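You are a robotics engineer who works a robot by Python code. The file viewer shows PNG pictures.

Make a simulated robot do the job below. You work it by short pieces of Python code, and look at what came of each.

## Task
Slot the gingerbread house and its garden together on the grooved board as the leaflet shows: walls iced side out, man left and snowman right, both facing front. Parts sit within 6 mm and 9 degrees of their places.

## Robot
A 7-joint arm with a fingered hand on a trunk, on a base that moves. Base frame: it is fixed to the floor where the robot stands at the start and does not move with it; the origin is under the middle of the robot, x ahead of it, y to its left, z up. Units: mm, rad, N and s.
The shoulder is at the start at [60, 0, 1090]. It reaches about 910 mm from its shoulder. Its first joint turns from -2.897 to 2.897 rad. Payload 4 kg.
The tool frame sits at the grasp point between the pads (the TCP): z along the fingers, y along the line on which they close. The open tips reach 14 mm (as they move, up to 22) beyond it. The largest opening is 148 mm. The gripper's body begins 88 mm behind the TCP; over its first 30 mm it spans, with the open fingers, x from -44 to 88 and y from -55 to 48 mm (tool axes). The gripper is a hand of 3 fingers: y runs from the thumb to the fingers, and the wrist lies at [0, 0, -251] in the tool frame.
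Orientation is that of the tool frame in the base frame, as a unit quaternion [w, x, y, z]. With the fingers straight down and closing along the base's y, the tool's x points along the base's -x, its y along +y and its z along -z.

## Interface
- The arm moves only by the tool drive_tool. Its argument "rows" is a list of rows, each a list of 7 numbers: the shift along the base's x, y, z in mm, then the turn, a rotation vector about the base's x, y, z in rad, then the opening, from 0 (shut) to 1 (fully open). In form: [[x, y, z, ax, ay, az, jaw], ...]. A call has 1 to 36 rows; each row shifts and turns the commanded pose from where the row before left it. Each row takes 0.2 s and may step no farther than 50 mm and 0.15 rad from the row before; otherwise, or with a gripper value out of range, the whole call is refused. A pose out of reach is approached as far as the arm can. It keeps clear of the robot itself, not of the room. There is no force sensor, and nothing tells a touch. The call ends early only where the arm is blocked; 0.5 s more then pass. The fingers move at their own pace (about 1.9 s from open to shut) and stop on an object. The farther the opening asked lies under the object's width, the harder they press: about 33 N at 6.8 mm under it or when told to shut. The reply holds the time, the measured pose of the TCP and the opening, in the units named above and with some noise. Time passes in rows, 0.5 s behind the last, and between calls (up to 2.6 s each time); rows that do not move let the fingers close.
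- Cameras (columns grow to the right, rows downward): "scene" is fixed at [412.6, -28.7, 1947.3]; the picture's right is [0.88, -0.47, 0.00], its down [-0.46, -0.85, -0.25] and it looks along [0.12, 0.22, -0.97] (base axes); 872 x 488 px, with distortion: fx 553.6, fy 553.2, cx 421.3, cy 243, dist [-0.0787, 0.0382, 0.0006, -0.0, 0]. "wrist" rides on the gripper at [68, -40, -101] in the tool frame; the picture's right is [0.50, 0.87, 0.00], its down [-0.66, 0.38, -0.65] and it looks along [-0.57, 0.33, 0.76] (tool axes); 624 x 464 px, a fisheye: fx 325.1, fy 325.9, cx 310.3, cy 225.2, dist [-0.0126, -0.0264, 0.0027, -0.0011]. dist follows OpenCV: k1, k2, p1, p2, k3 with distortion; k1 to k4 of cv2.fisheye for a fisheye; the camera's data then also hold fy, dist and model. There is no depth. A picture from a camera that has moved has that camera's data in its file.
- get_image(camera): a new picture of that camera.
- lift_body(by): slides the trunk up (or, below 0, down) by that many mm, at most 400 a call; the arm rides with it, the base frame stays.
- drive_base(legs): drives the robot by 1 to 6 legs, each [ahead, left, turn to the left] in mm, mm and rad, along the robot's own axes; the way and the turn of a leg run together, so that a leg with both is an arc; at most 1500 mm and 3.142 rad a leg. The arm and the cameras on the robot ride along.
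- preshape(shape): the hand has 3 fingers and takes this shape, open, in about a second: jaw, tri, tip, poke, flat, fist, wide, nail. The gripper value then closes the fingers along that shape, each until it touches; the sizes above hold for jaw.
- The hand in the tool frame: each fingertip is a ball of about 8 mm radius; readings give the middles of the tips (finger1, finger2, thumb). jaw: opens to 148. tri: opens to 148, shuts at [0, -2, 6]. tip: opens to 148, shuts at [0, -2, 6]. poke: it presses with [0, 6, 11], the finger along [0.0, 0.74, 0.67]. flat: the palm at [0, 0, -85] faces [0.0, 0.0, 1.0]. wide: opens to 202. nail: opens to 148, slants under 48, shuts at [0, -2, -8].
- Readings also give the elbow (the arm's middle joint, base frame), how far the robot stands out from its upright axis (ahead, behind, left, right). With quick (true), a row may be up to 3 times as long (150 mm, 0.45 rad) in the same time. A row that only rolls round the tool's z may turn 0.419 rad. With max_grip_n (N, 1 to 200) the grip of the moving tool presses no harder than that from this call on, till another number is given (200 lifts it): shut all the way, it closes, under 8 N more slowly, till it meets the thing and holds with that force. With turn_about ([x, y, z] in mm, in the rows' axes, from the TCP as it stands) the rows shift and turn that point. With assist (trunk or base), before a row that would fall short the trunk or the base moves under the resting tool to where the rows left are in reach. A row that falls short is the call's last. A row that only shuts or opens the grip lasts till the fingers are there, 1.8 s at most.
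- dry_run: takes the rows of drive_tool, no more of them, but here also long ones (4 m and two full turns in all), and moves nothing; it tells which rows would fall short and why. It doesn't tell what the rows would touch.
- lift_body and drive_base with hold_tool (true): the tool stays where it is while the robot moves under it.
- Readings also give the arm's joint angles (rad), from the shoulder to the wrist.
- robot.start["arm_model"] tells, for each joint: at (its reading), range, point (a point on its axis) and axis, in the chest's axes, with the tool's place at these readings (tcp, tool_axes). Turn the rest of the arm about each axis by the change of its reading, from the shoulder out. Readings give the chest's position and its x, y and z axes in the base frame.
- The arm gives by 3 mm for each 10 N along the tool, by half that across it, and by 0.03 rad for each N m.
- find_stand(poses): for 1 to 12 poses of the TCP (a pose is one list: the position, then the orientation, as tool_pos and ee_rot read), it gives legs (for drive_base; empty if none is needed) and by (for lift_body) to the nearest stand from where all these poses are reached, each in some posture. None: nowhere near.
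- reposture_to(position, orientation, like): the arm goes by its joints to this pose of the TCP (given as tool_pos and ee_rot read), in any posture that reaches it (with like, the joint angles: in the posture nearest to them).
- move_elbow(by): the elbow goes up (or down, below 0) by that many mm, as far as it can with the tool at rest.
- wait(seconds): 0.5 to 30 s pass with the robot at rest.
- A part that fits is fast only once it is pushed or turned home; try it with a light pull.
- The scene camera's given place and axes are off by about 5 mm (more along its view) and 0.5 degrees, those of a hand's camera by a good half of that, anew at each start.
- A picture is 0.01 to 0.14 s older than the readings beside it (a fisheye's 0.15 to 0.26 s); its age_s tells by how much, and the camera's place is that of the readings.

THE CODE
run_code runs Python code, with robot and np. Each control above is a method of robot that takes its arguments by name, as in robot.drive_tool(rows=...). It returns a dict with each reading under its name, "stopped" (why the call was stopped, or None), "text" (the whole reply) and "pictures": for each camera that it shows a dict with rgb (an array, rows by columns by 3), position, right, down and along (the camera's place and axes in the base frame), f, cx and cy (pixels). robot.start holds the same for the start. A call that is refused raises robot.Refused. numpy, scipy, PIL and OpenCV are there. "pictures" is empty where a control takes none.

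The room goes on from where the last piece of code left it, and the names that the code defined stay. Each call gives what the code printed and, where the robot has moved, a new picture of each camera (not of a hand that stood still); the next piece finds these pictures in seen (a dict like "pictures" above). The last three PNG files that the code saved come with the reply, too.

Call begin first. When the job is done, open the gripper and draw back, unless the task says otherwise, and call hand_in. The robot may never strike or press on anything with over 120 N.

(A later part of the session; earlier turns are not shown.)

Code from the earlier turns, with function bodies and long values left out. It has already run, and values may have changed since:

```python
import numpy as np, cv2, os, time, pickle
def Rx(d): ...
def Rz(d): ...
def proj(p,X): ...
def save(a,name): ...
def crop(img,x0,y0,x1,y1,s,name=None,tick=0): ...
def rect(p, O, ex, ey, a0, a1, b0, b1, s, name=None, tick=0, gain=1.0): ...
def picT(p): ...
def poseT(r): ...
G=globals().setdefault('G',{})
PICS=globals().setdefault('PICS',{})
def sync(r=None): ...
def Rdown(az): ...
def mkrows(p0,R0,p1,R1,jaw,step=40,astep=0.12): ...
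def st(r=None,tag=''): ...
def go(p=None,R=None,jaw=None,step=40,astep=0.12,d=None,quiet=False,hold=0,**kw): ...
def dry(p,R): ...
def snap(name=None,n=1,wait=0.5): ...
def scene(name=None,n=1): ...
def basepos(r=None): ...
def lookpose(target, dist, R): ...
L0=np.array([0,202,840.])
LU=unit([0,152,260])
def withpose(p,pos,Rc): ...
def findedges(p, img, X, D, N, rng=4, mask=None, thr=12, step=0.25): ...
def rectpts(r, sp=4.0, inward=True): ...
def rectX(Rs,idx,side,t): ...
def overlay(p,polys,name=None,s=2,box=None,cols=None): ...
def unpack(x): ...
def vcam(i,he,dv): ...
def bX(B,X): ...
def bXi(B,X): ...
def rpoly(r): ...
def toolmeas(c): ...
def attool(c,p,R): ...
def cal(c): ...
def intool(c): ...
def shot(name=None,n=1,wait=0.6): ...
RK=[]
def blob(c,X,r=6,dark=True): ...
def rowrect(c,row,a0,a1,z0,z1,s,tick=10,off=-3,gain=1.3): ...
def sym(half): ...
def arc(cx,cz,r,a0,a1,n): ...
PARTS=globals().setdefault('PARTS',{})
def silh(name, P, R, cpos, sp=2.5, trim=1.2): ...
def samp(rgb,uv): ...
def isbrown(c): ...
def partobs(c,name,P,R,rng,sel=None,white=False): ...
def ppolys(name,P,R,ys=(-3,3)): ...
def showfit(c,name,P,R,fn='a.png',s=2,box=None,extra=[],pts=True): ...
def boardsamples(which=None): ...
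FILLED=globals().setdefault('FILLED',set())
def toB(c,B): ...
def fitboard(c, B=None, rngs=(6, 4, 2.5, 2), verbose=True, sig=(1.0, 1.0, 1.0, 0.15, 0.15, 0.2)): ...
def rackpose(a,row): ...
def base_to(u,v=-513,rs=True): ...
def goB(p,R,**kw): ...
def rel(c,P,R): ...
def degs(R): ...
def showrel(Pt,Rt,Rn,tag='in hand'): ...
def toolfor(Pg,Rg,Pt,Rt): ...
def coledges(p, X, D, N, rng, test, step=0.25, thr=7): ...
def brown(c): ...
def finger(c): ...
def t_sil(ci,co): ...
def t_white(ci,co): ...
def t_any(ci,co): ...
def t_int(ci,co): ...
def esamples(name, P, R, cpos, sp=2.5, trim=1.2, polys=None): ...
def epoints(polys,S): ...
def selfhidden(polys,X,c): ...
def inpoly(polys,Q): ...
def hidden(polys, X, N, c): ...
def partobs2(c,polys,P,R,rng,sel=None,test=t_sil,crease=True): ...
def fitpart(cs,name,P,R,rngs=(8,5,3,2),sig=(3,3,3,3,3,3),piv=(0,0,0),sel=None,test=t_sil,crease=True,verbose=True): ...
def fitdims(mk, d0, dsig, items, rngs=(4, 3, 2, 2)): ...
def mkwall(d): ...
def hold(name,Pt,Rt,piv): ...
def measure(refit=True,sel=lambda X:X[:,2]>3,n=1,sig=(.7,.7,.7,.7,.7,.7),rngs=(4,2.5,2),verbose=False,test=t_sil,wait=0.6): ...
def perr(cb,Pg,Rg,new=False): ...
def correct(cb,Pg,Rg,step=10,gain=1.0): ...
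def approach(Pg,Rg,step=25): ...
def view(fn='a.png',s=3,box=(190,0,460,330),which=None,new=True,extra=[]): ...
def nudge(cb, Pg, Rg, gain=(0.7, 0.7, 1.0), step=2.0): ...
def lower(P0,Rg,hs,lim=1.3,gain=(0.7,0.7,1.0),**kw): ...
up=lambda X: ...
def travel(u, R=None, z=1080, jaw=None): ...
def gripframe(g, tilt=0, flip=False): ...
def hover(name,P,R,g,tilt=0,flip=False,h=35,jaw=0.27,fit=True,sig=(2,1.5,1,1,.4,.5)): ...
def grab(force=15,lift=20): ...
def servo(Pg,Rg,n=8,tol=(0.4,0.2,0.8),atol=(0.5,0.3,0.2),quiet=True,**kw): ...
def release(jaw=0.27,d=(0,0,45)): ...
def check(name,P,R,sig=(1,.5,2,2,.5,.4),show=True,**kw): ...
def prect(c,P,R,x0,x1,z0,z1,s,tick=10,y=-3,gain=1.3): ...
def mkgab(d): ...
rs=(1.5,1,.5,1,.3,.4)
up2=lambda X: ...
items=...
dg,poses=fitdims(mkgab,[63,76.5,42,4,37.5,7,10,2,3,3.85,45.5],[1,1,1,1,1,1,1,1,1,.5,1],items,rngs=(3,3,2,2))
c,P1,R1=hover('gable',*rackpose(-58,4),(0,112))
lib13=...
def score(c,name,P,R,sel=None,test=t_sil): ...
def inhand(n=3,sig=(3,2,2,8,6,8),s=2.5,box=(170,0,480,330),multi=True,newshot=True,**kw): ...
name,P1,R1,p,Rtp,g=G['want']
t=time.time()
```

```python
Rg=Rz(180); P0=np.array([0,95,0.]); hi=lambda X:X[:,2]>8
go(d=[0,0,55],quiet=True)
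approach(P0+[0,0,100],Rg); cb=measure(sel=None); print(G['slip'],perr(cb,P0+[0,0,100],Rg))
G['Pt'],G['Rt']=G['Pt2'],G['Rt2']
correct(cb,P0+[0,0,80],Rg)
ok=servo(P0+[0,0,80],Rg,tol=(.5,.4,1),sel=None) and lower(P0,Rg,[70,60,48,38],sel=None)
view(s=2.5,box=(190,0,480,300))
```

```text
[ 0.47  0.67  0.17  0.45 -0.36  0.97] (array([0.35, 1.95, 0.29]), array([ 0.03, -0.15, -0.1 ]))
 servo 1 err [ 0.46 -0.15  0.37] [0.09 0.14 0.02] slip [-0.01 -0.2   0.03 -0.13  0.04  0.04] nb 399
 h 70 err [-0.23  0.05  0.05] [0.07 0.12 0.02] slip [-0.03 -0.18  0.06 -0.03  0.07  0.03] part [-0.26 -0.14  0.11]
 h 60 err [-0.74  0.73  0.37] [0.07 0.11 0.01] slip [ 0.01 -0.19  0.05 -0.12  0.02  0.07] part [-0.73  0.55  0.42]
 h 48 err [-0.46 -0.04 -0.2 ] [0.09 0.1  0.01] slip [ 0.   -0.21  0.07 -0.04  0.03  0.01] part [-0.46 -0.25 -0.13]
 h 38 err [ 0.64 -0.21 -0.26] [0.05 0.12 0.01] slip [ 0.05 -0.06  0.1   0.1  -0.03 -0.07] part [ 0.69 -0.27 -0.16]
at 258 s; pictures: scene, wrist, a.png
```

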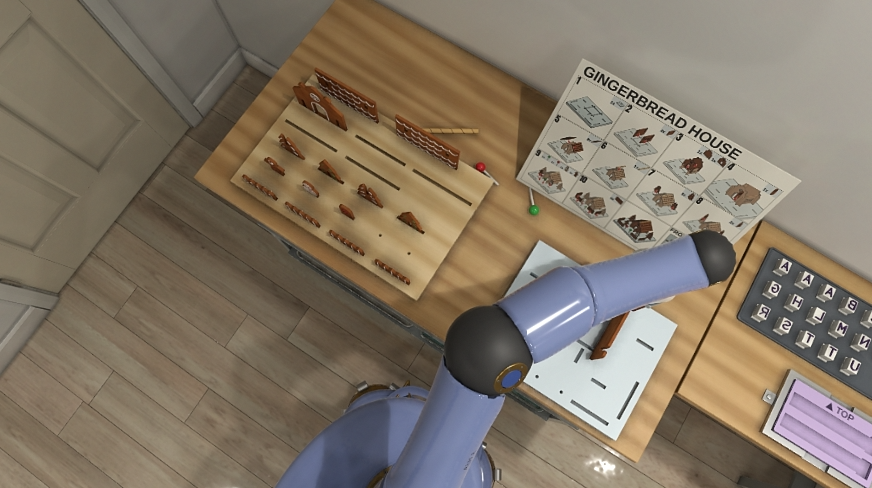

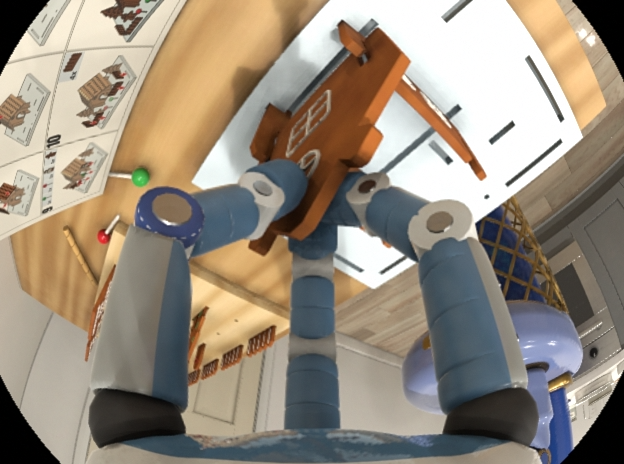

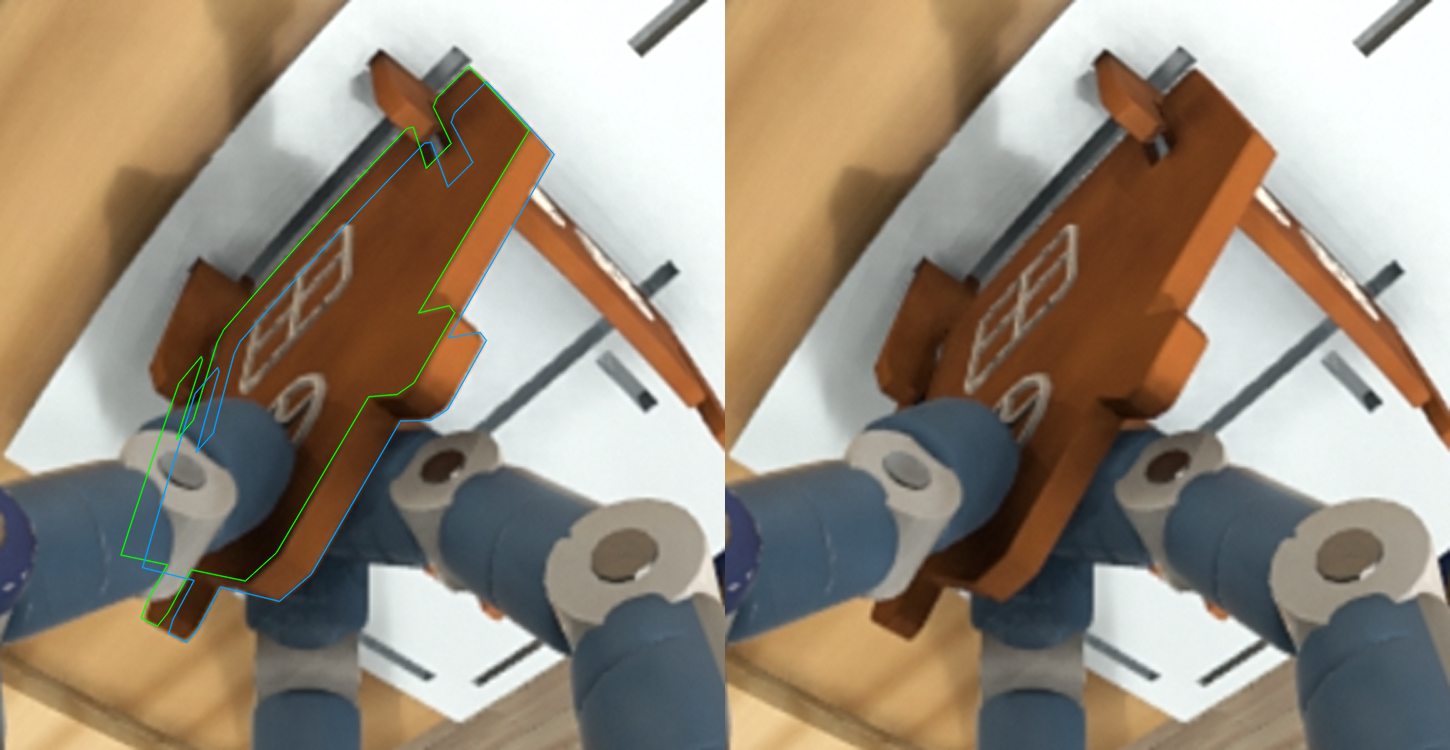

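```python
ok=lower(P0,Rg,[33,28,22,14,6,3],sel=None) and servo(P0+[0,0,3],Rg,tol=(.5,.25,1),atol=(.6,.4,.3)) and lower(P0,Rg,[1,-1.5,-4],sel=hi) and lower(P0,Rg,[-8,-12.3],sel=up)
if ok:
    release(); FILLED.add('gabB'); GB=check('gable',P0-[0,0,12],Rg)
else: view(s=2.5,box=(190,0,480,300))
```

```text
h 33 err [ 0.03 -0.31 -0.55] [0.04 0.12 0.03] slip [ 0.08 -0.06  0.06 -0.06 -0.08  0.22] part [ 0.11 -0.38 -0.49]
 h 28 err [-0.39  0.02  0.11] [0.04 0.11 0.  ] slip [ 0.01  0.09 -0.    0.03 -0.    0.25] part [-0.38  0.11  0.11]
 h 22 err [ 0.23 -0.29 -0.07] [0.05 0.11 0.03] slip [ 0.02  0.06  0.01  0.03 -0.    0.26] part [ 0.25 -0.23 -0.06]
 h 14 err [-0.06 -0.12  0.08] [0.05 0.12 0.02] slip [ 0.01  0.06  0.01  0.01 -0.01  0.3 ] part [-0.05 -0.06  0.09]
 h 6 err [-0.38 -0.11  0.38] [0.04 0.12 0.02] slip [-0.14 -2.16  0.2  -0.97  0.06 -0.42] part [-0.52 -2.27  0.58]
 h 3 err [ 0.67  0.12 -0.17] [0.04 0.12 0.02] slip [-0.37 -1.27  0.24 -0.51  0.14 -0.32] part [ 0.3  -1.15  0.08]
 servo 6 err [-0.06  0.15 -0.34] [0.04 0.12 0.04] slip [-0.13 -1.99  0.17 -0.91  0.05 -0.33] nb 378
 h 1 err [-0.04 -0.03  0.31] [0.02 0.13 0.03] slip [ 0.01 -0.01  0.03 -0.02 -0.01  0.3 ] part [-0.03 -0.04  0.35]
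 h -1.5 err [ 0.22 -0.3  -0.44] [0.06 0.11 0.03] slip [ 0.01  0.21 -0.09  0.04  0.01  0.3 ] part [ 0.23 -0.09 -0.53]
 h -4 err [-0.21  0.12  0.23] [0.02 0.12 0.03] slip [-0.12 -2.1   0.15 -0.96  0.05 -0.4 ] part [-0.33 -1.98  0.38]
 h -8 err [ 0.12 -0.43  0.01] [0.03 0.13 0.04] slip [-0.16 -1.54  0.12 -0.69  0.09 -0.36] part [-0.03 -1.97  0.13]
 h -12.3 err [ 0.18 -0.05  0.83] [0.01 0.12 0.03] slip [ 0.39  0.21  0.25  0.1  -0.2   0.25] part [0.58 0.17 1.07]
fit gable n 102 in 92 med 0.23 x [ 0.77 -1.32  0.97 -0.64 -0.25 -0.39] sd [0.14 0.21 0.39 0.14 0.15 0.09]
placed [ -0.77  96.32 -11.03] [-0.64 -0.25 -0.39]
at 288 s; pictures: scene, wrist, a.png
```

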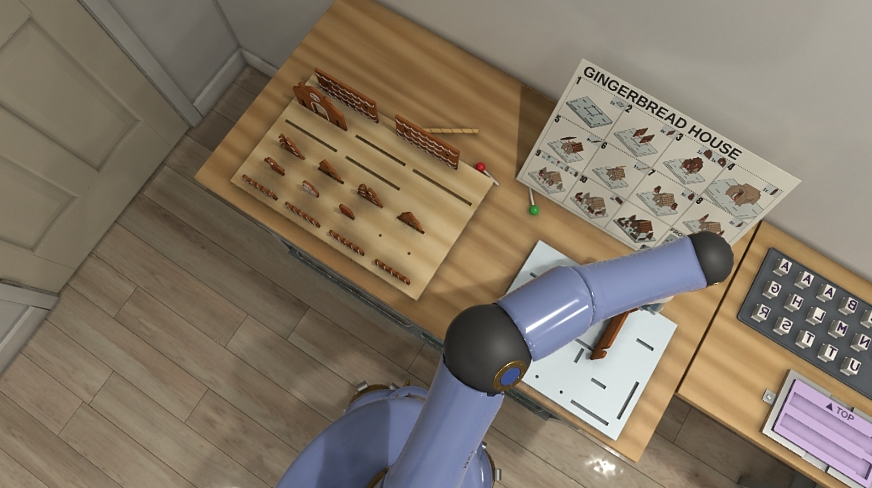

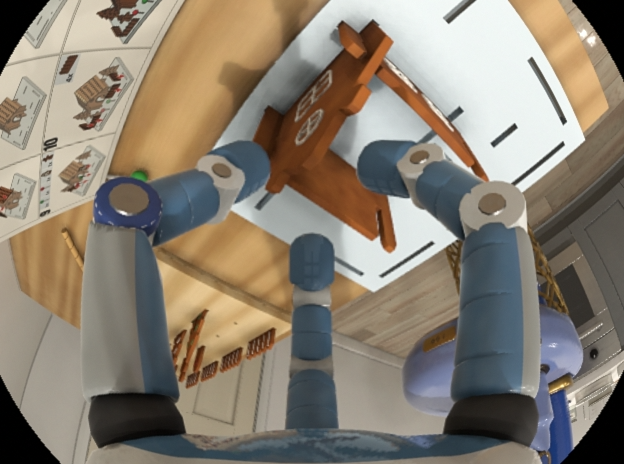

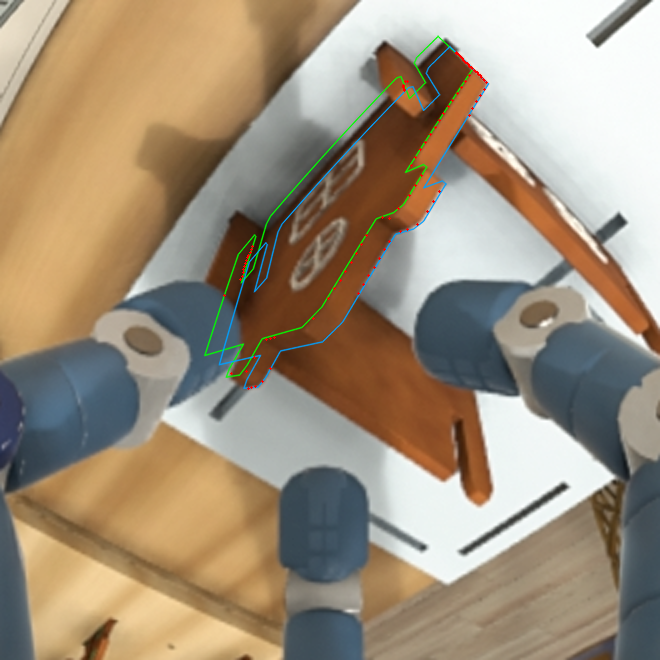

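```python
go(d=[0,0,60],quiet=True); go([0,-40,1100],Rdown(0),quiet=True)
travel(-480,Rdown(90),z=1100)
c,P1,R1=hover('gable',*rackpose(-209,4),(0,112))
if np.abs(P1-rackpose(-209,4)[0]).max()<3:
    grab(); travel(20,z=1100)
    goB([0,-70,240],Rdown(90),quiet=True); goB([0,-70,170],Rdown(90)); inhand()
```

```text
base (array([-481.91, -515.89]), np.float64(0.19380534680280537)) [-485.46  -60.74 1100.1 ]
fit gable n 132 in 127 med 0.09 x [-0.2  -0.42  0.51 -0.05  0.23 -0.26] sd [0.07 0.13 0.24 0.1  0.12 0.06]
seen at [-608.09   97.69  848.51] d [-0.33 -0.45  0.51]
grip 9.5 [[6.9, 3.6, 3.2], [-4.9, 3.9, 4.1], [0.4, -11.9, 4.6]]
base (array([  19.73, -513.11]), np.float64(0.19380534680280537)) [  23.41  -55.97 1100.3 ]
 p [  84.11  -99.54 1030.4 ] err [ 0.88 -1.22  0.89] rot [ 0.07 -0.36 -0.01] w 8.9 
8.9 [[3.7, 4.6, 2.4], [-6.9, 3.0, 4.9], [-0.2, -11.6, 4.8]]
scores [111, 111, 111, 111, 111, 108]
fit gable n 150 in 150 med 0.07 x [ 0.01  0.06 -0.07 -0.02  0.01  0.01] sd [0.1  0.09 0.15 0.04 0.08 0.05]
grip point in tool [-0.88 -4.77  3.16] turn [ 1.4   2.35 -7.33]
at 319 s; pictures: scene, wrist, a.png
```

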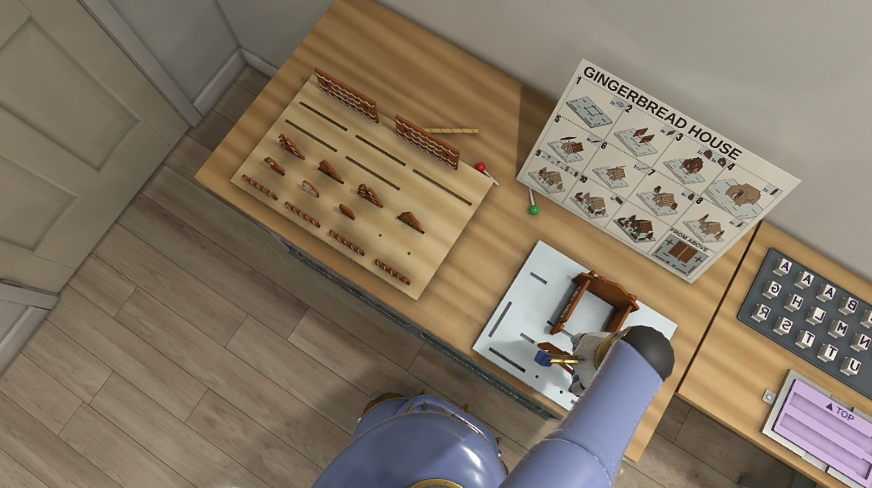

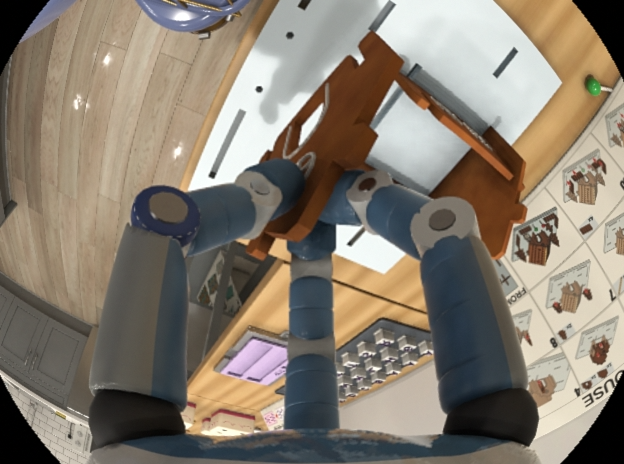

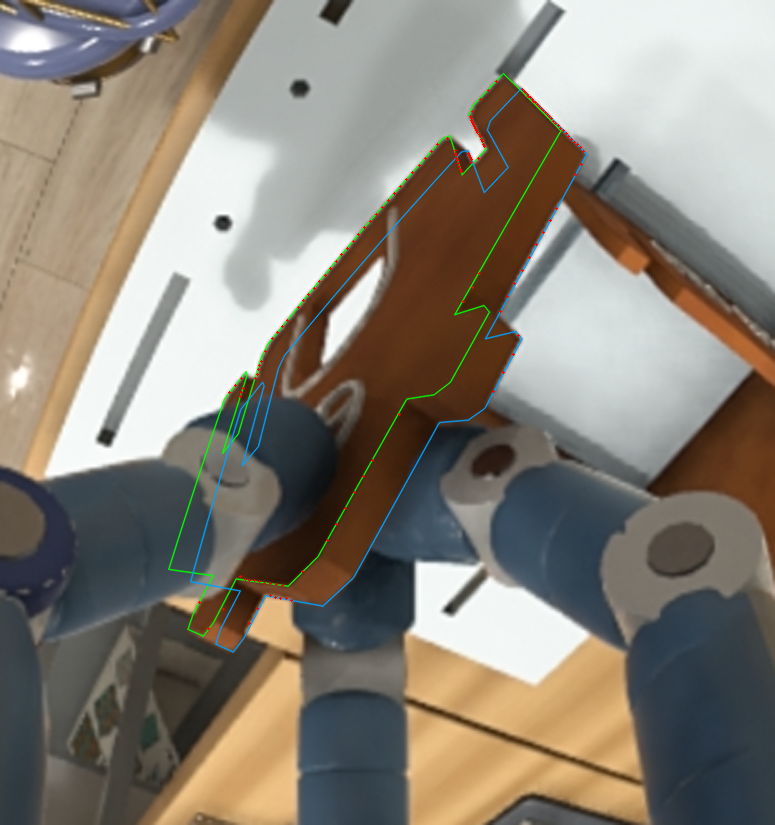

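```python
Rg=np.eye(3); P0=np.array([0,-5,0.]); top=lambda X:X[:,2]>48
go(d=[0,0,45],quiet=True)
approach(P0+[0,0,95],Rg); cb=measure(sel=None); print(G['slip'],perr(cb,P0+[0,0,95],Rg))
G['Pt'],G['Rt']=G['Pt2'],G['Rt2']
correct(cb,P0+[0,0,80],Rg)
ok=servo(P0+[0,0,80],Rg,tol=(.5,.4,1),sel=None) and lower(P0,Rg,[70,55,40,34,28,22],sel=None) and lower(P0,Rg,[12,3],sel=top) and servo(P0+[0,0,3],Rg,tol=(.6,.25,1),atol=(.6,.4,.3),sel=top) and lower(P0,Rg,[1,-1.5,-4,-8,-12.3],sel=top)
if ok:
    release(); FILLED.add('gabF'); GF=check('gable',P0-[0,0,12],Rg,sel=top)
else: view(s=2.5,box=(190,0,480,300))
```

```text
[-0.64 -0.21 -0.05 -0.21  0.36 -0.1 ] (array([-1.09, -0.65, -0.2 ]), array([ 0.1 ,  0.23, -0.05]))
 servo 2 err [-0.17 -0.13  0.42] [ 0.02 -0.23 -0.19] slip [ 0.38  0.12  0.08  0.   -0.35  1.4 ] nb 272
 h 70 err [-0.16 -0.05  0.13] [ 0.02 -0.2  -0.18] slip [ 0.43  0.13  0.1   0.02 -0.38  1.45] part [0.27 0.08 0.23]
 h 55 err [ 0.37 -0.39  0.07] [ 0.01 -0.25 -0.19] slip [ 0.46  0.12  0.11  0.01 -0.39  1.54] part [ 0.82 -0.28  0.19]
 h 40 err [-0.04 -0.48  0.02] [ 0.04 -0.27 -0.19] slip [ 0.42  0.25  0.12  0.08 -0.39  1.63] part [ 0.38 -0.23  0.14]
 h 34 err [-0.36 -0.01  0.5 ] [ 0.02 -0.27 -0.19] slip [ 0.43  0.17  0.08  0.04 -0.4   1.58] part [0.07 0.15 0.58]
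 h 28 err [ 0.58  0.17 -0.93] [ 0.01 -0.25 -0.19] slip [-0.19  0.25  0.14  0.1  -0.09  1.67] part [ 0.39  0.42 -0.79]
 h 22 err [0.1  0.12 0.31] [ 0.02 -0.27 -0.2 ] slip [ 0.1  -0.66  0.11 -0.38 -0.22  1.07] part [ 0.2  -0.54  0.42]
 h 12 err [ 0.1  -0.05  0.15] [ 0.04 -0.24 -0.2 ] slip [ 0.37 -0.29  0.11 -0.19 -0.36  1.19] part [ 0.47 -0.34  0.26]
 h 3 err [-0.11  0.01 -0.01] [ 0.01 -0.24 -0.2 ] slip [ 0.36 -0.45  0.1  -0.26 -0.36  1.17] part [ 0.25 -0.44  0.09]
 servo 0 err [-0.11  0.04  0.07] [ 0.01 -0.26 -0.19] slip [ 0.26 -0.41  0.12 -0.24 -0.31  1.2 ] nb 214
 h 1 err [ 0.19 -0.32  0.04] [ 0.04 -0.28 -0.19] slip [ 0.27  0.14  0.12  0.04 -0.32  1.33] part [ 0.46 -0.18  0.15]
 h -1.5 err [ 0.06 -0.13  0.28] [ 0.02 -0.25 -0.21] slip [ 0.33  0.08  0.09  0.01 -0.35  0.74] part [ 0.38 -0.05  0.37]
 h -4 err [-0.15  0.03 -0.35] [ 0.   -0.27 -0.21] slip [ 0.41 -0.21  0.01 -0.16 -0.36  0.61] part [ 0.26 -0.18 -0.34]
 h -8 err [ 0.2  -0.37  0.04] [-0.   -0.21 -0.2 ] slip [ 0.16  0.1  -0.02  0.01 -0.24  0.56] part [ 0.36 -0.27  0.02]
 h -12.3 err [ 0.15 -0.17  1.04] [ 0.02 -0.25 -0.2 ] slip [-0.86  0.02  0.32 -0.02  0.31  0.6 ] part [-0.72 -0.15  1.35]
fit gable n 77 in 76 med 0.07 x [-0.91 -0.1   0.52 -0.12  0.24  0.38] sd [0.24 0.32 0.34 0.16 0.2  0.1 ]
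placed [ -0.91  -5.1  -11.48] [-0.12  0.24  0.38]
at 356 s; pictures: scene, wrist, a.png
```

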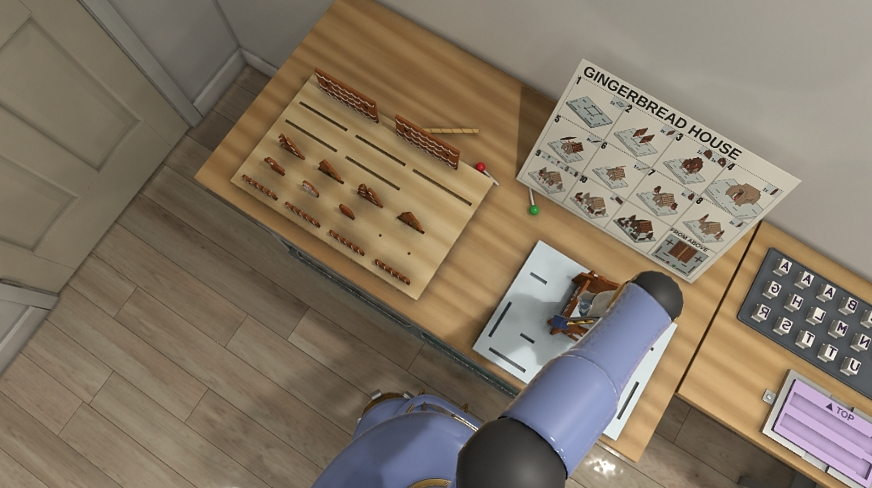

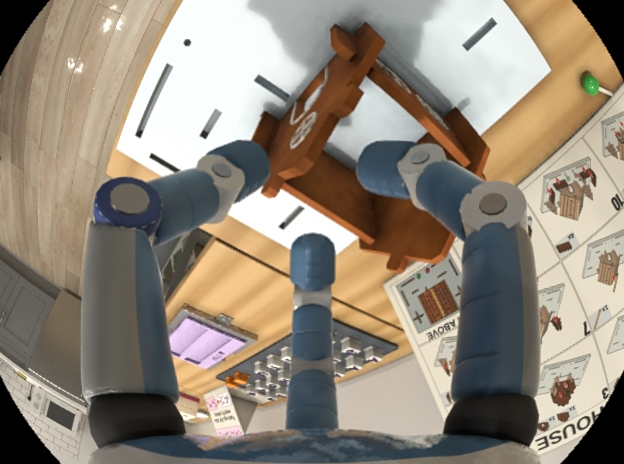

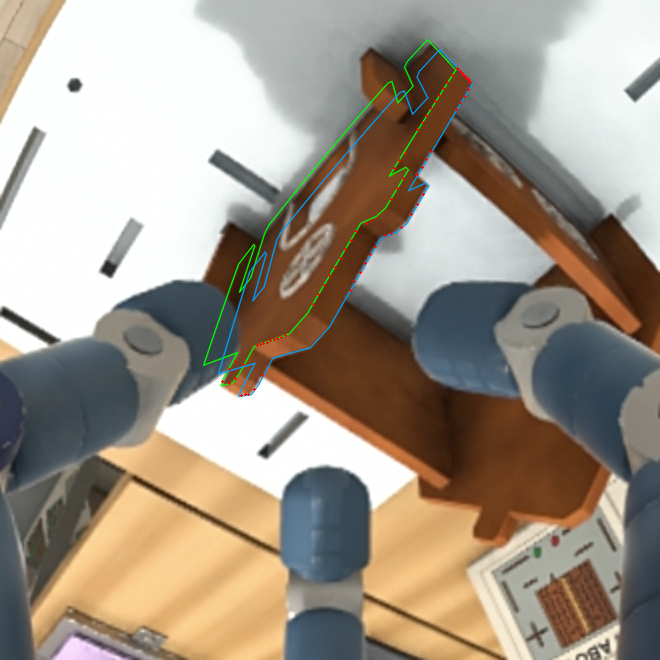

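```python
a=rect(PICS['leaf2'],L0,[1,0,0],LU,160,215,255,200,9,gain=1.5); b=rect(PICS['leaf3'],L0,[1,0,0],LU,30,130,80,25-15,7.07,gain=1.7)
save(np.hstack([a[:490],b[:490]]),'b.png')
PARTS['door']=[sym([(15,0)]+arc(0,49,15,0,90,5))]
go(d=[0,0,60],quiet=True); travel(-400,Rdown(90),z=1060)
c,P1,R1=hover('door',*rackpose(-34,1),(-2,44),tilt=-40,h=45,jaw=0.25)
showfit(c,'door',P1,R1,s=3,box=(200,30,420,260));
```

```text
base (array([-397.98, -511.47]), np.float64(0.136509567289723)) [-394.57  -59.47 1061.5 ]
fit door n 50 in 49 med 0.11 x [ 4.15  1.23  0.22 -0.04  0.01 -0.11] sd [1.04 0.32 0.5  0.18 0.39 0.26]
seen at [-429.85  -58.65  848.22] d [4.15 1.18 0.22]
at 365 s; pictures: scene, wrist, b.png, a.png
```

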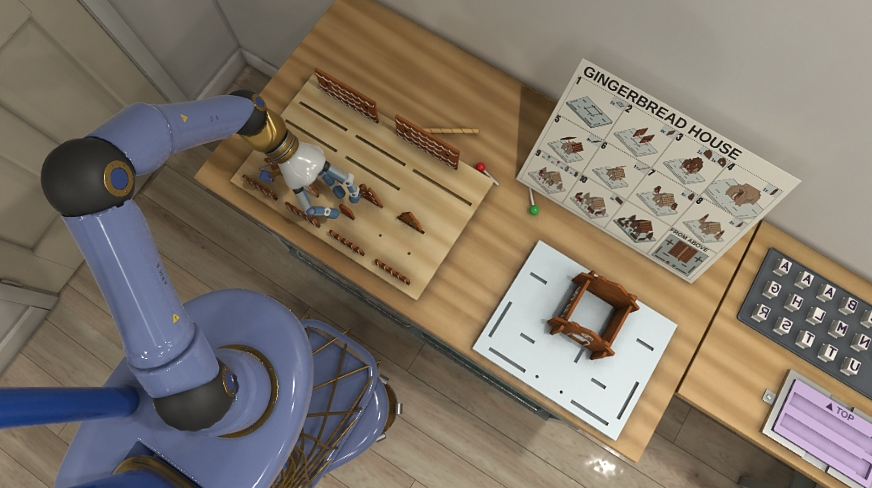

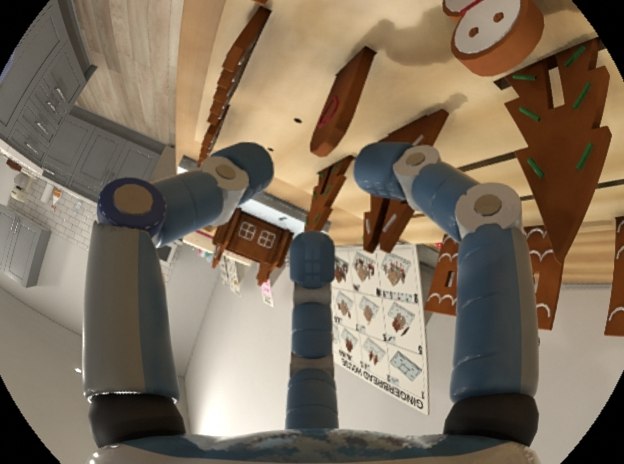

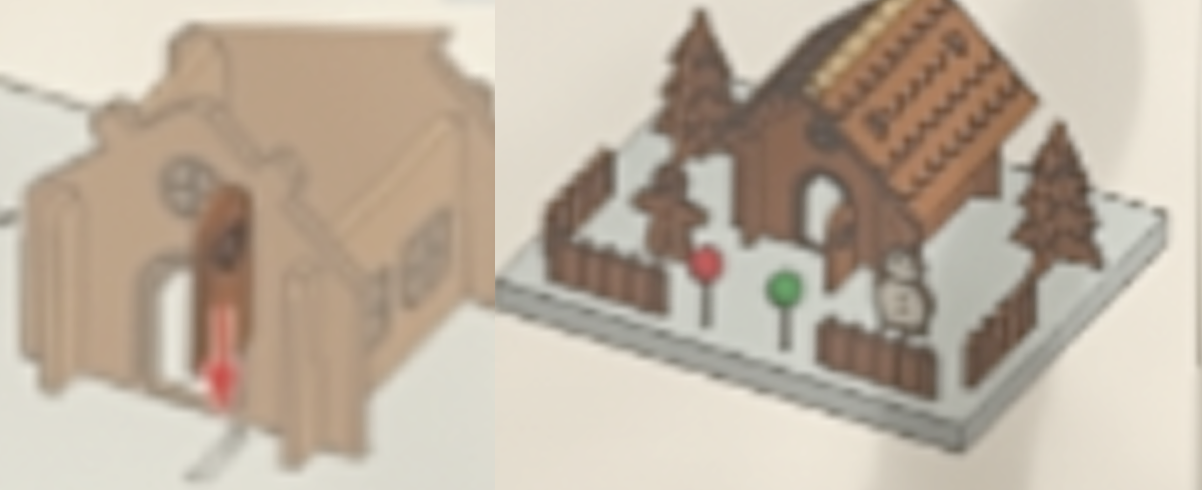

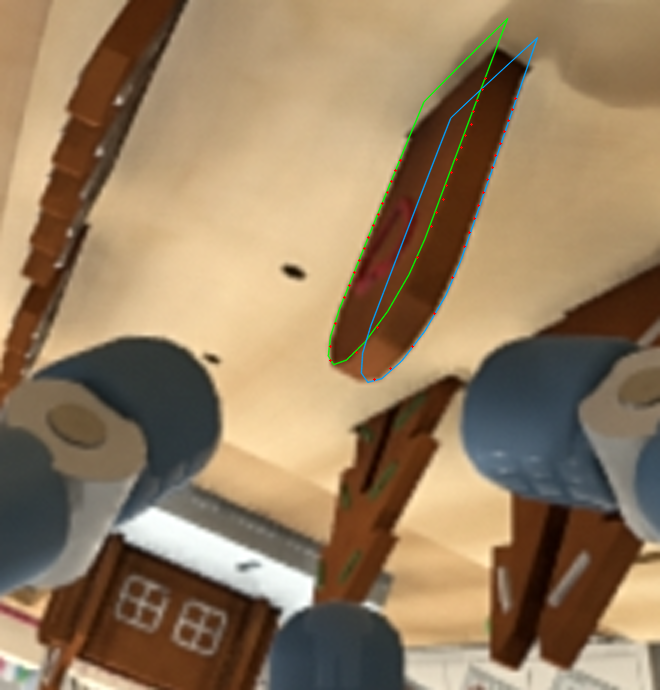

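```python
def mkdoor(d): return [sym([(d[0],0)]+[(d[0]*np.cos(a),d[1]+d[2]*np.sin(a)) for a in np.radians([0,22.5,45,67.5,90])])]
rs=(1.5,1,.5,1,.3,.4)
items=[(RK[i],*rackpose(-34,1),rs,up,t_sil) for i in (0,1,2)]+[(G['c'],*rackpose(-34,1),(1,1,.5,1,.3,.4),up,t_sil)]
dd,poses=fitdims(mkdoor,[15,49,15],[1,2,2],items,rngs=(4,3,2,2))
PARTS['door']=mkdoor(dd)
showfit(G['c'],'door',*poses[-1],s=3,box=(200,30,420,260));
```

```text
dims [14.66 50.48 14.92] sd [0.07 0.77 0.7 ] n [42, 53, 54, 53]
[[ 0.95 -0.46  0.03 -0.36  0.08  0.04]
 [ 0.97 -0.12 -0.07  0.11 -0.01  0.11]
 [ 0.99  0.79  0.1   0.13 -0.08 -0.  ]
 [ 1.51  0.44  0.04 -0.04  0.08  0.07]]
at 365 s; pictures: a.png
```

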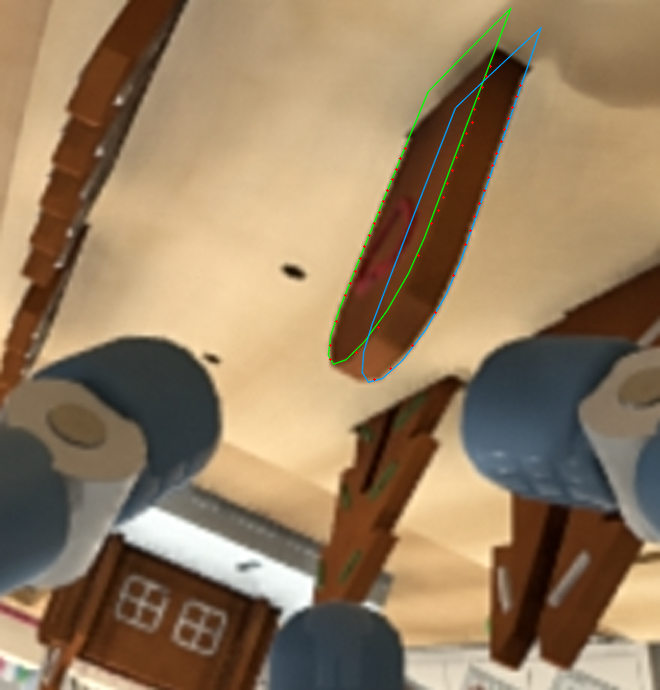

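```python
g=(-1.5,46); p,Rtp=gripframe(g,-40); G['want']=('door',*poses[-1],p,Rtp,g)
grab(force=12); c=shot('door_lift'); crop(c['rgb'],200,30,420,260,2.5,'b.png')
travel(20,z=1060)
goB([60,-60,200],Rz(90)@Rtp,quiet=True); goB([70,-70,85],Rz(90)@Rtp)
inhand(s=3.5,box=(210,20,400,250))
```

```text
grip 7.0 [[5.2, 4.7, 4.6], [-5.9, 5.1, 5.0], [0.5, -12.1, 5.1]]
base (array([  22.  , -514.98]), np.float64(0.136509567289723)) [  17.25  -61.55 1059.2 ]
 p [ 112.32  -80.25 1056.2 ] err [-40.91  19.21 111.69] rot [ -0.19   0.03 -22.58] w 5.8 
5.8 [[4.6, 3.6, 4.6], [-5.7, 3.7, 4.6], [-0.1, -13.3, 6.3]]
scores [11, 11, 10, 10, 10, 10]
fit door n 26 in 25 med 0.07 x [ 1.21  0.37 -0.14 -0.12  0.76 -0.53] sd [2.54 0.58 0.52 0.72 3.97 0.39]
grip point in tool [-1.4  -4.05  5.71] turn [ 3.77 -1.24  1.16]
at 380 s; pictures: scene, wrist, b.png, a.png
```

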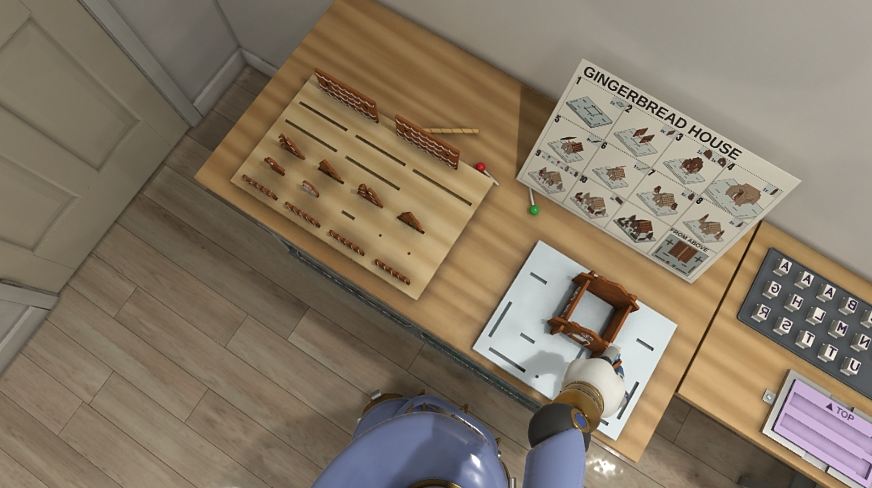

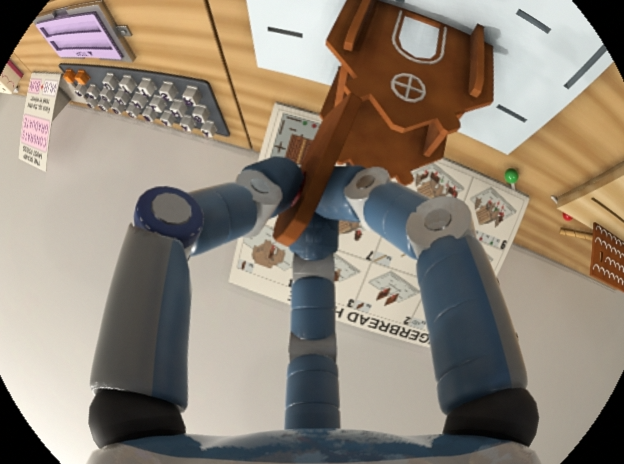

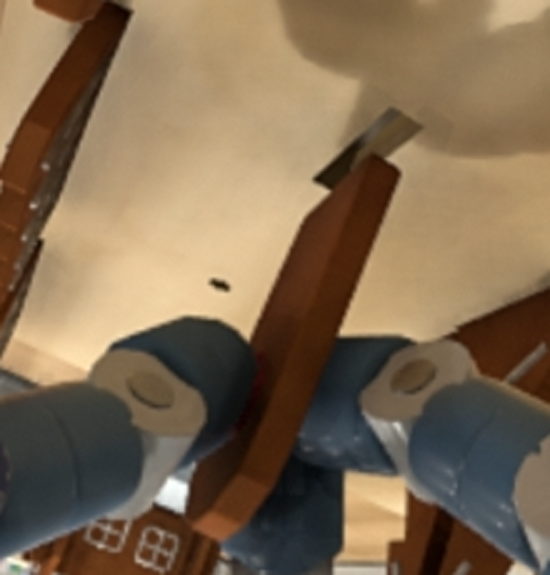

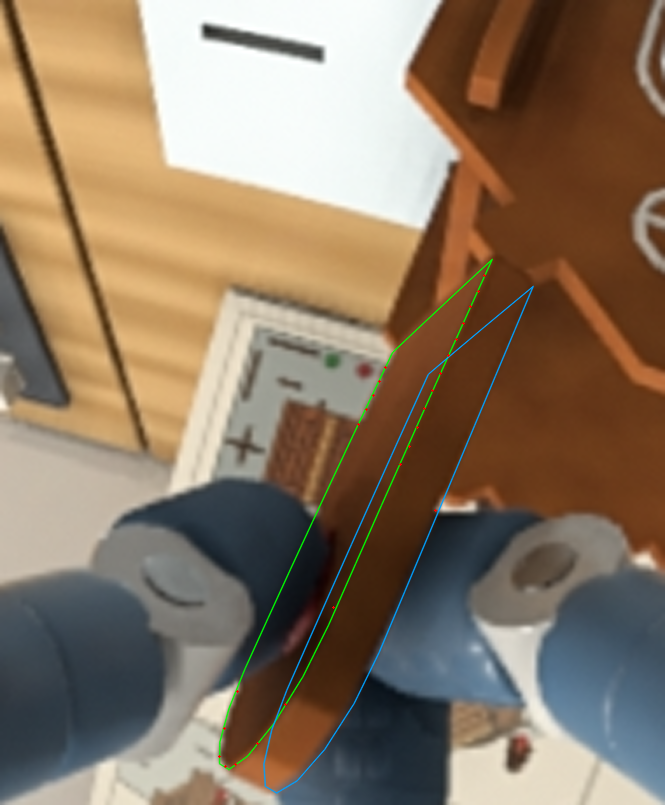

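```python
lib14 = r'''
def go(p=None,R=None,jaw=None,step=40,astep=0.12,d=None,quiet=False,hold=0,tolp=5,**kw):
    p=G['p'] if p is None else np.asarray(p,float); R=G['R'] if R is None else R
    if d is not None: p=p+np.asarray(d,float)
    if jaw is not None: G['jaw']=jaw
    rows=mkrows(G['p'],G['R'],p,R,G['jaw'],step,astep)+[[0,0,0,0,0,0,float(G['jaw'])]]*hold
    for i in range(0,len(rows),36):
        r=robot.drive_tool(rows=rows[i:i+36],**kw); G['r']=r
        if r['stopped'] or 'short' in r['text']:
            print('STOPPED',r['text']); sync(); raise RuntimeError('stopped: '+str(r['stopped']))
    pm,Rm=poseT(r)
    if np.linalg.norm(pm-p)>tolp or np.linalg.norm(degs(Rm@R.T))>2.0:
        print('OFF',pm-p,degs(Rm@R.T),r['text']); sync(); raise RuntimeError('off')
    G['p']=np.array(p,float); G['R']=R.copy()
    if not quiet: st(r)
    return r
def base_hold(u,v):
    (bu,bv),h=basepos(robot.wait(seconds=0.5)); d=Rz(-h)[:2,:2]@np.array([u-bu,v-bv])
    r=robot.drive_base(legs=[[float(d[1]),float(-d[0]),float(-np.radians(h))]],hold_tool=True)
    if r['stopped']: print(r['text'])
    r=robot.wait(seconds=0.6); sync(r); print('base',basepos(r),G['p'])
'''
open('lib14.py','w').write(lib14); exec(lib14)
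sync(); print(G['r']['joint angles'])
base_hold(20,-690)
print(dry(bX(G['B'],[22,-35,40]),Rz(90)@Rtp))
name,P1,R1,p,Rtp,g=G['want']; hold(name,-Rtp.T@p,Rtp.T,(g[0],0,g[1]))
goB([90,-70,190],Rz(90)@Rtp,quiet=True); goB([110,-75,75],Rz(90)@Rtp)
inhand(s=3.5,box=(210,20,400,250),sig=(1.5,1.5,1.5,8,4,8))
```

```text
[-0.717, -0.216, -0.777, 2.564, -1.45, 0.349, 0.059]
base (array([  16.24, -688.7 ]), np.float64(-0.03537777124952413)) [ 112.51  -79.1  1057.3 ]
every row is in reach
fingertips at the last pose, as now bent (base frame): [[701.0, -120.0, 893.0], [708.0, -116.0, 900.0], [713.0, -133.0, 895.0]]
 p [ 192.14 -105.35  934.5 ] err [-1.   -0.24 -0.01] rot [0.29 0.17 0.15] w 5.8 
5.8 [[4.6, 3.6, 4.6], [-5.7, 3.7, 4.6], [-0.1, -13.3, 6.3]]
scores [37, 37, 37, 37, 37, 37]
fit door n 58 in 58 med 0.12 x [ 0.38  0.17 -0.02 -0.17  0.21 -0.17] sd [0.82 0.18 0.2  0.19 0.91 0.16]
grip point in tool [-0.63 -4.33  5.44] turn [3.59 0.47 1.96]
at 389 s; pictures: scene, wrist, a.png
```

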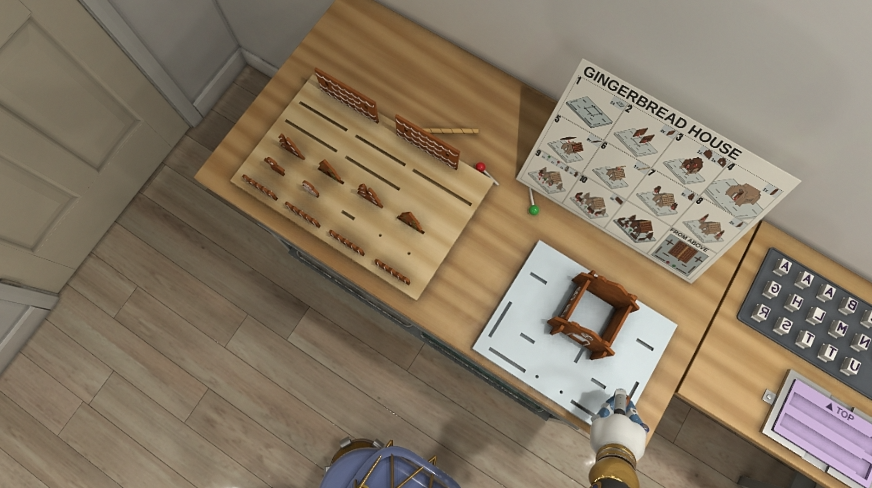

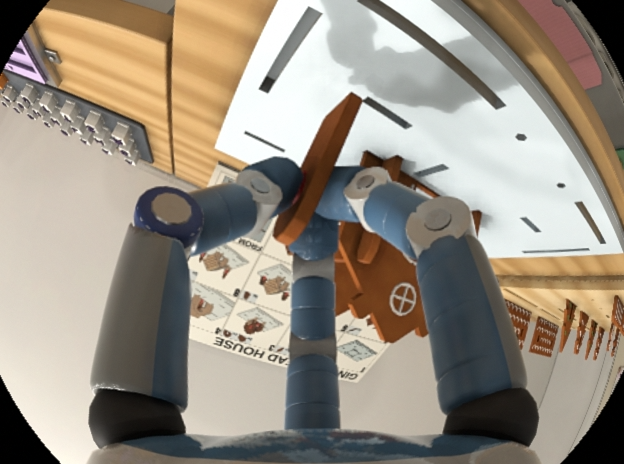

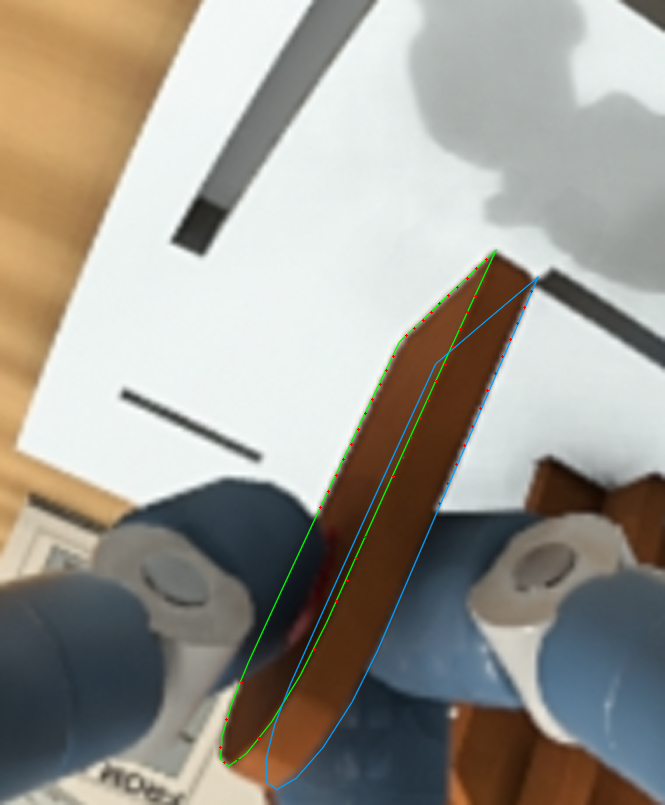

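```python
Rg=Rz(90); P0=np.array([22,-29,0.]); mid=lambda X:X[:,2]>6
approach(P0+[0,-25,25],Rg); cb=measure(sel=None,verbose=True); print(G['slip'],perr(cb,P0+[0,-25,25],Rg))
correct(cb,P0+[0,-10,8],Rg); cb=measure(sel=mid); correct(cb,P0+[0,0,3],Rg)
ok=servo(P0+[0,0,3],Rg,tol=(.3,.2,.8),atol=(.6,.5,.5),sel=mid)
view(s=4,box=(250,40,420,260),which=['door'],new=False)
```

```text
board n 260 in 256 med 0.07 x [-0.84 -0.28  0.23 -0.07 -0.05  0.  ] sd [0.08 0.05 0.06]
fit door n 47 in 47 med 0.13 x [ 0.08  0.11 -0.38 -0.04  0.05  0.08] sd [0.53 0.16 0.39 0.16 0.58 0.17]
[ 0.04  0.08 -0.38 -0.04  0.05  0.08] (array([0.06, 0.58, 0.3 ]), array([ 0.23, -0.01,  0.19]))
 servo 1 err [-0.27  0.07  0.21] [-0.11 -0.1   0.15] slip [ 0.27  0.13  0.11  0.1  -0.01 -0.09] nb 189
at 394 s; pictures: scene, wrist, a.png
```

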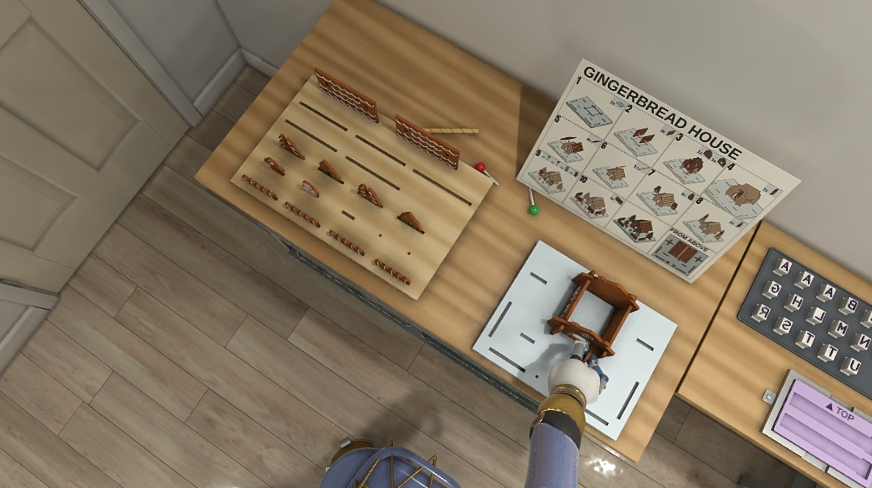

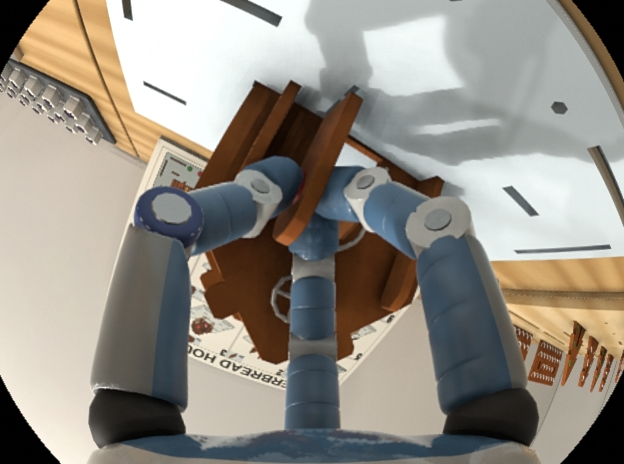

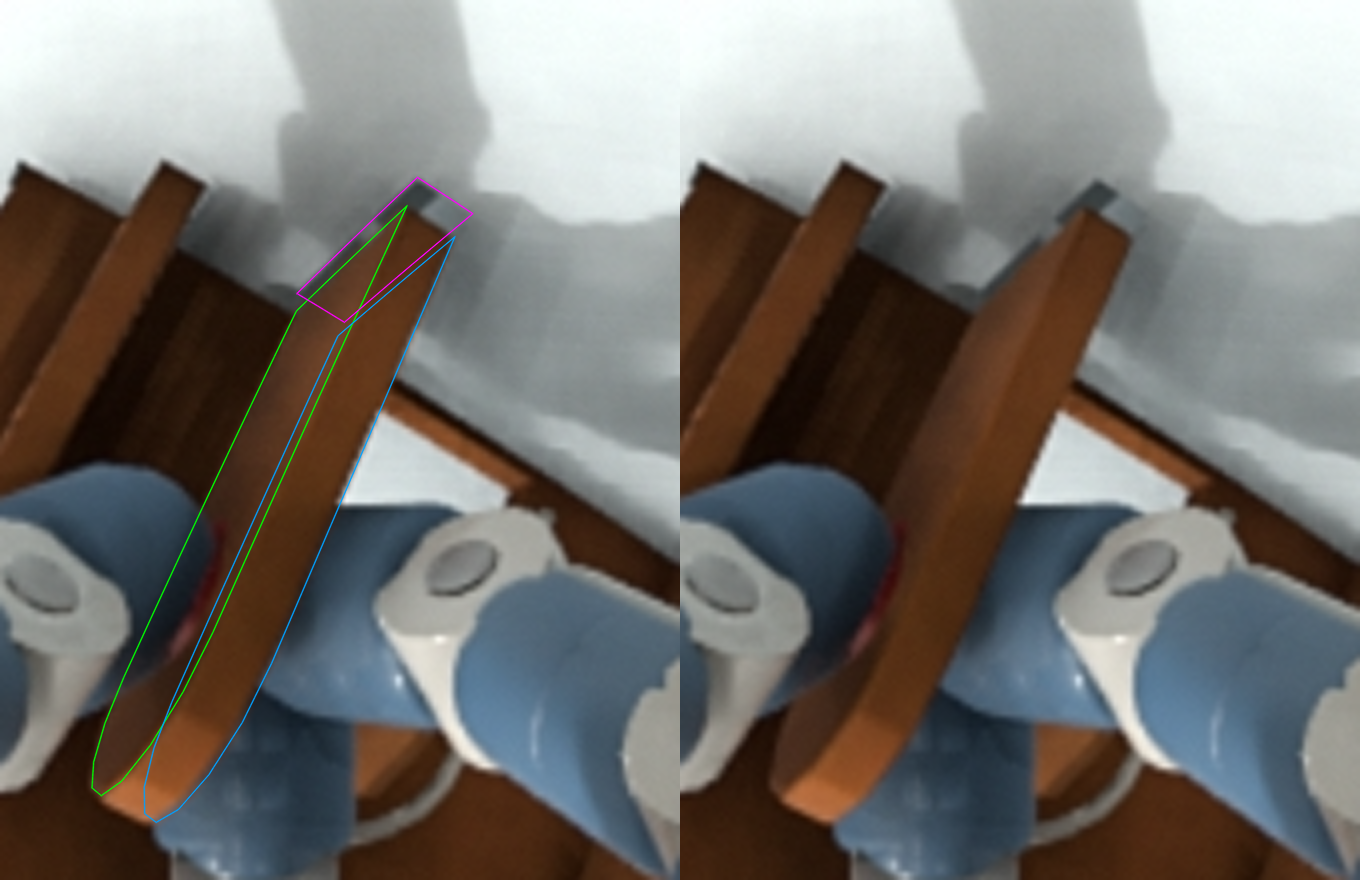

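```python
ok=lower(P0,Rg,[1,-1.5,-4],sel=mid)
view(s=3,box=(250,40,420,260),which=['door'],new=False)
```

```text
h 1 err [-0.16  0.09  0.16] [-0.12 -0.11  0.13] slip [ 0.26  0.13  0.13  0.09 -0.01 -0.08] part [0.1  0.23 0.29]
 h -1.5 err [ 0.52 -0.72 -0.1 ] [-0.1  -0.1   0.16] slip [ 0.12  0.31  0.14  0.27  0.08 -0.05] part [ 0.64 -0.41  0.04]
 h -4 err [0.79 0.76 1.4 ] [-0.22 -0.28  0.2 ] slip [ 0.46 -0.6   0.54 -0.79 -0.15  0.09] part [1.24 0.17 1.95]
at 398 s; pictures: scene, wrist, a.png
```

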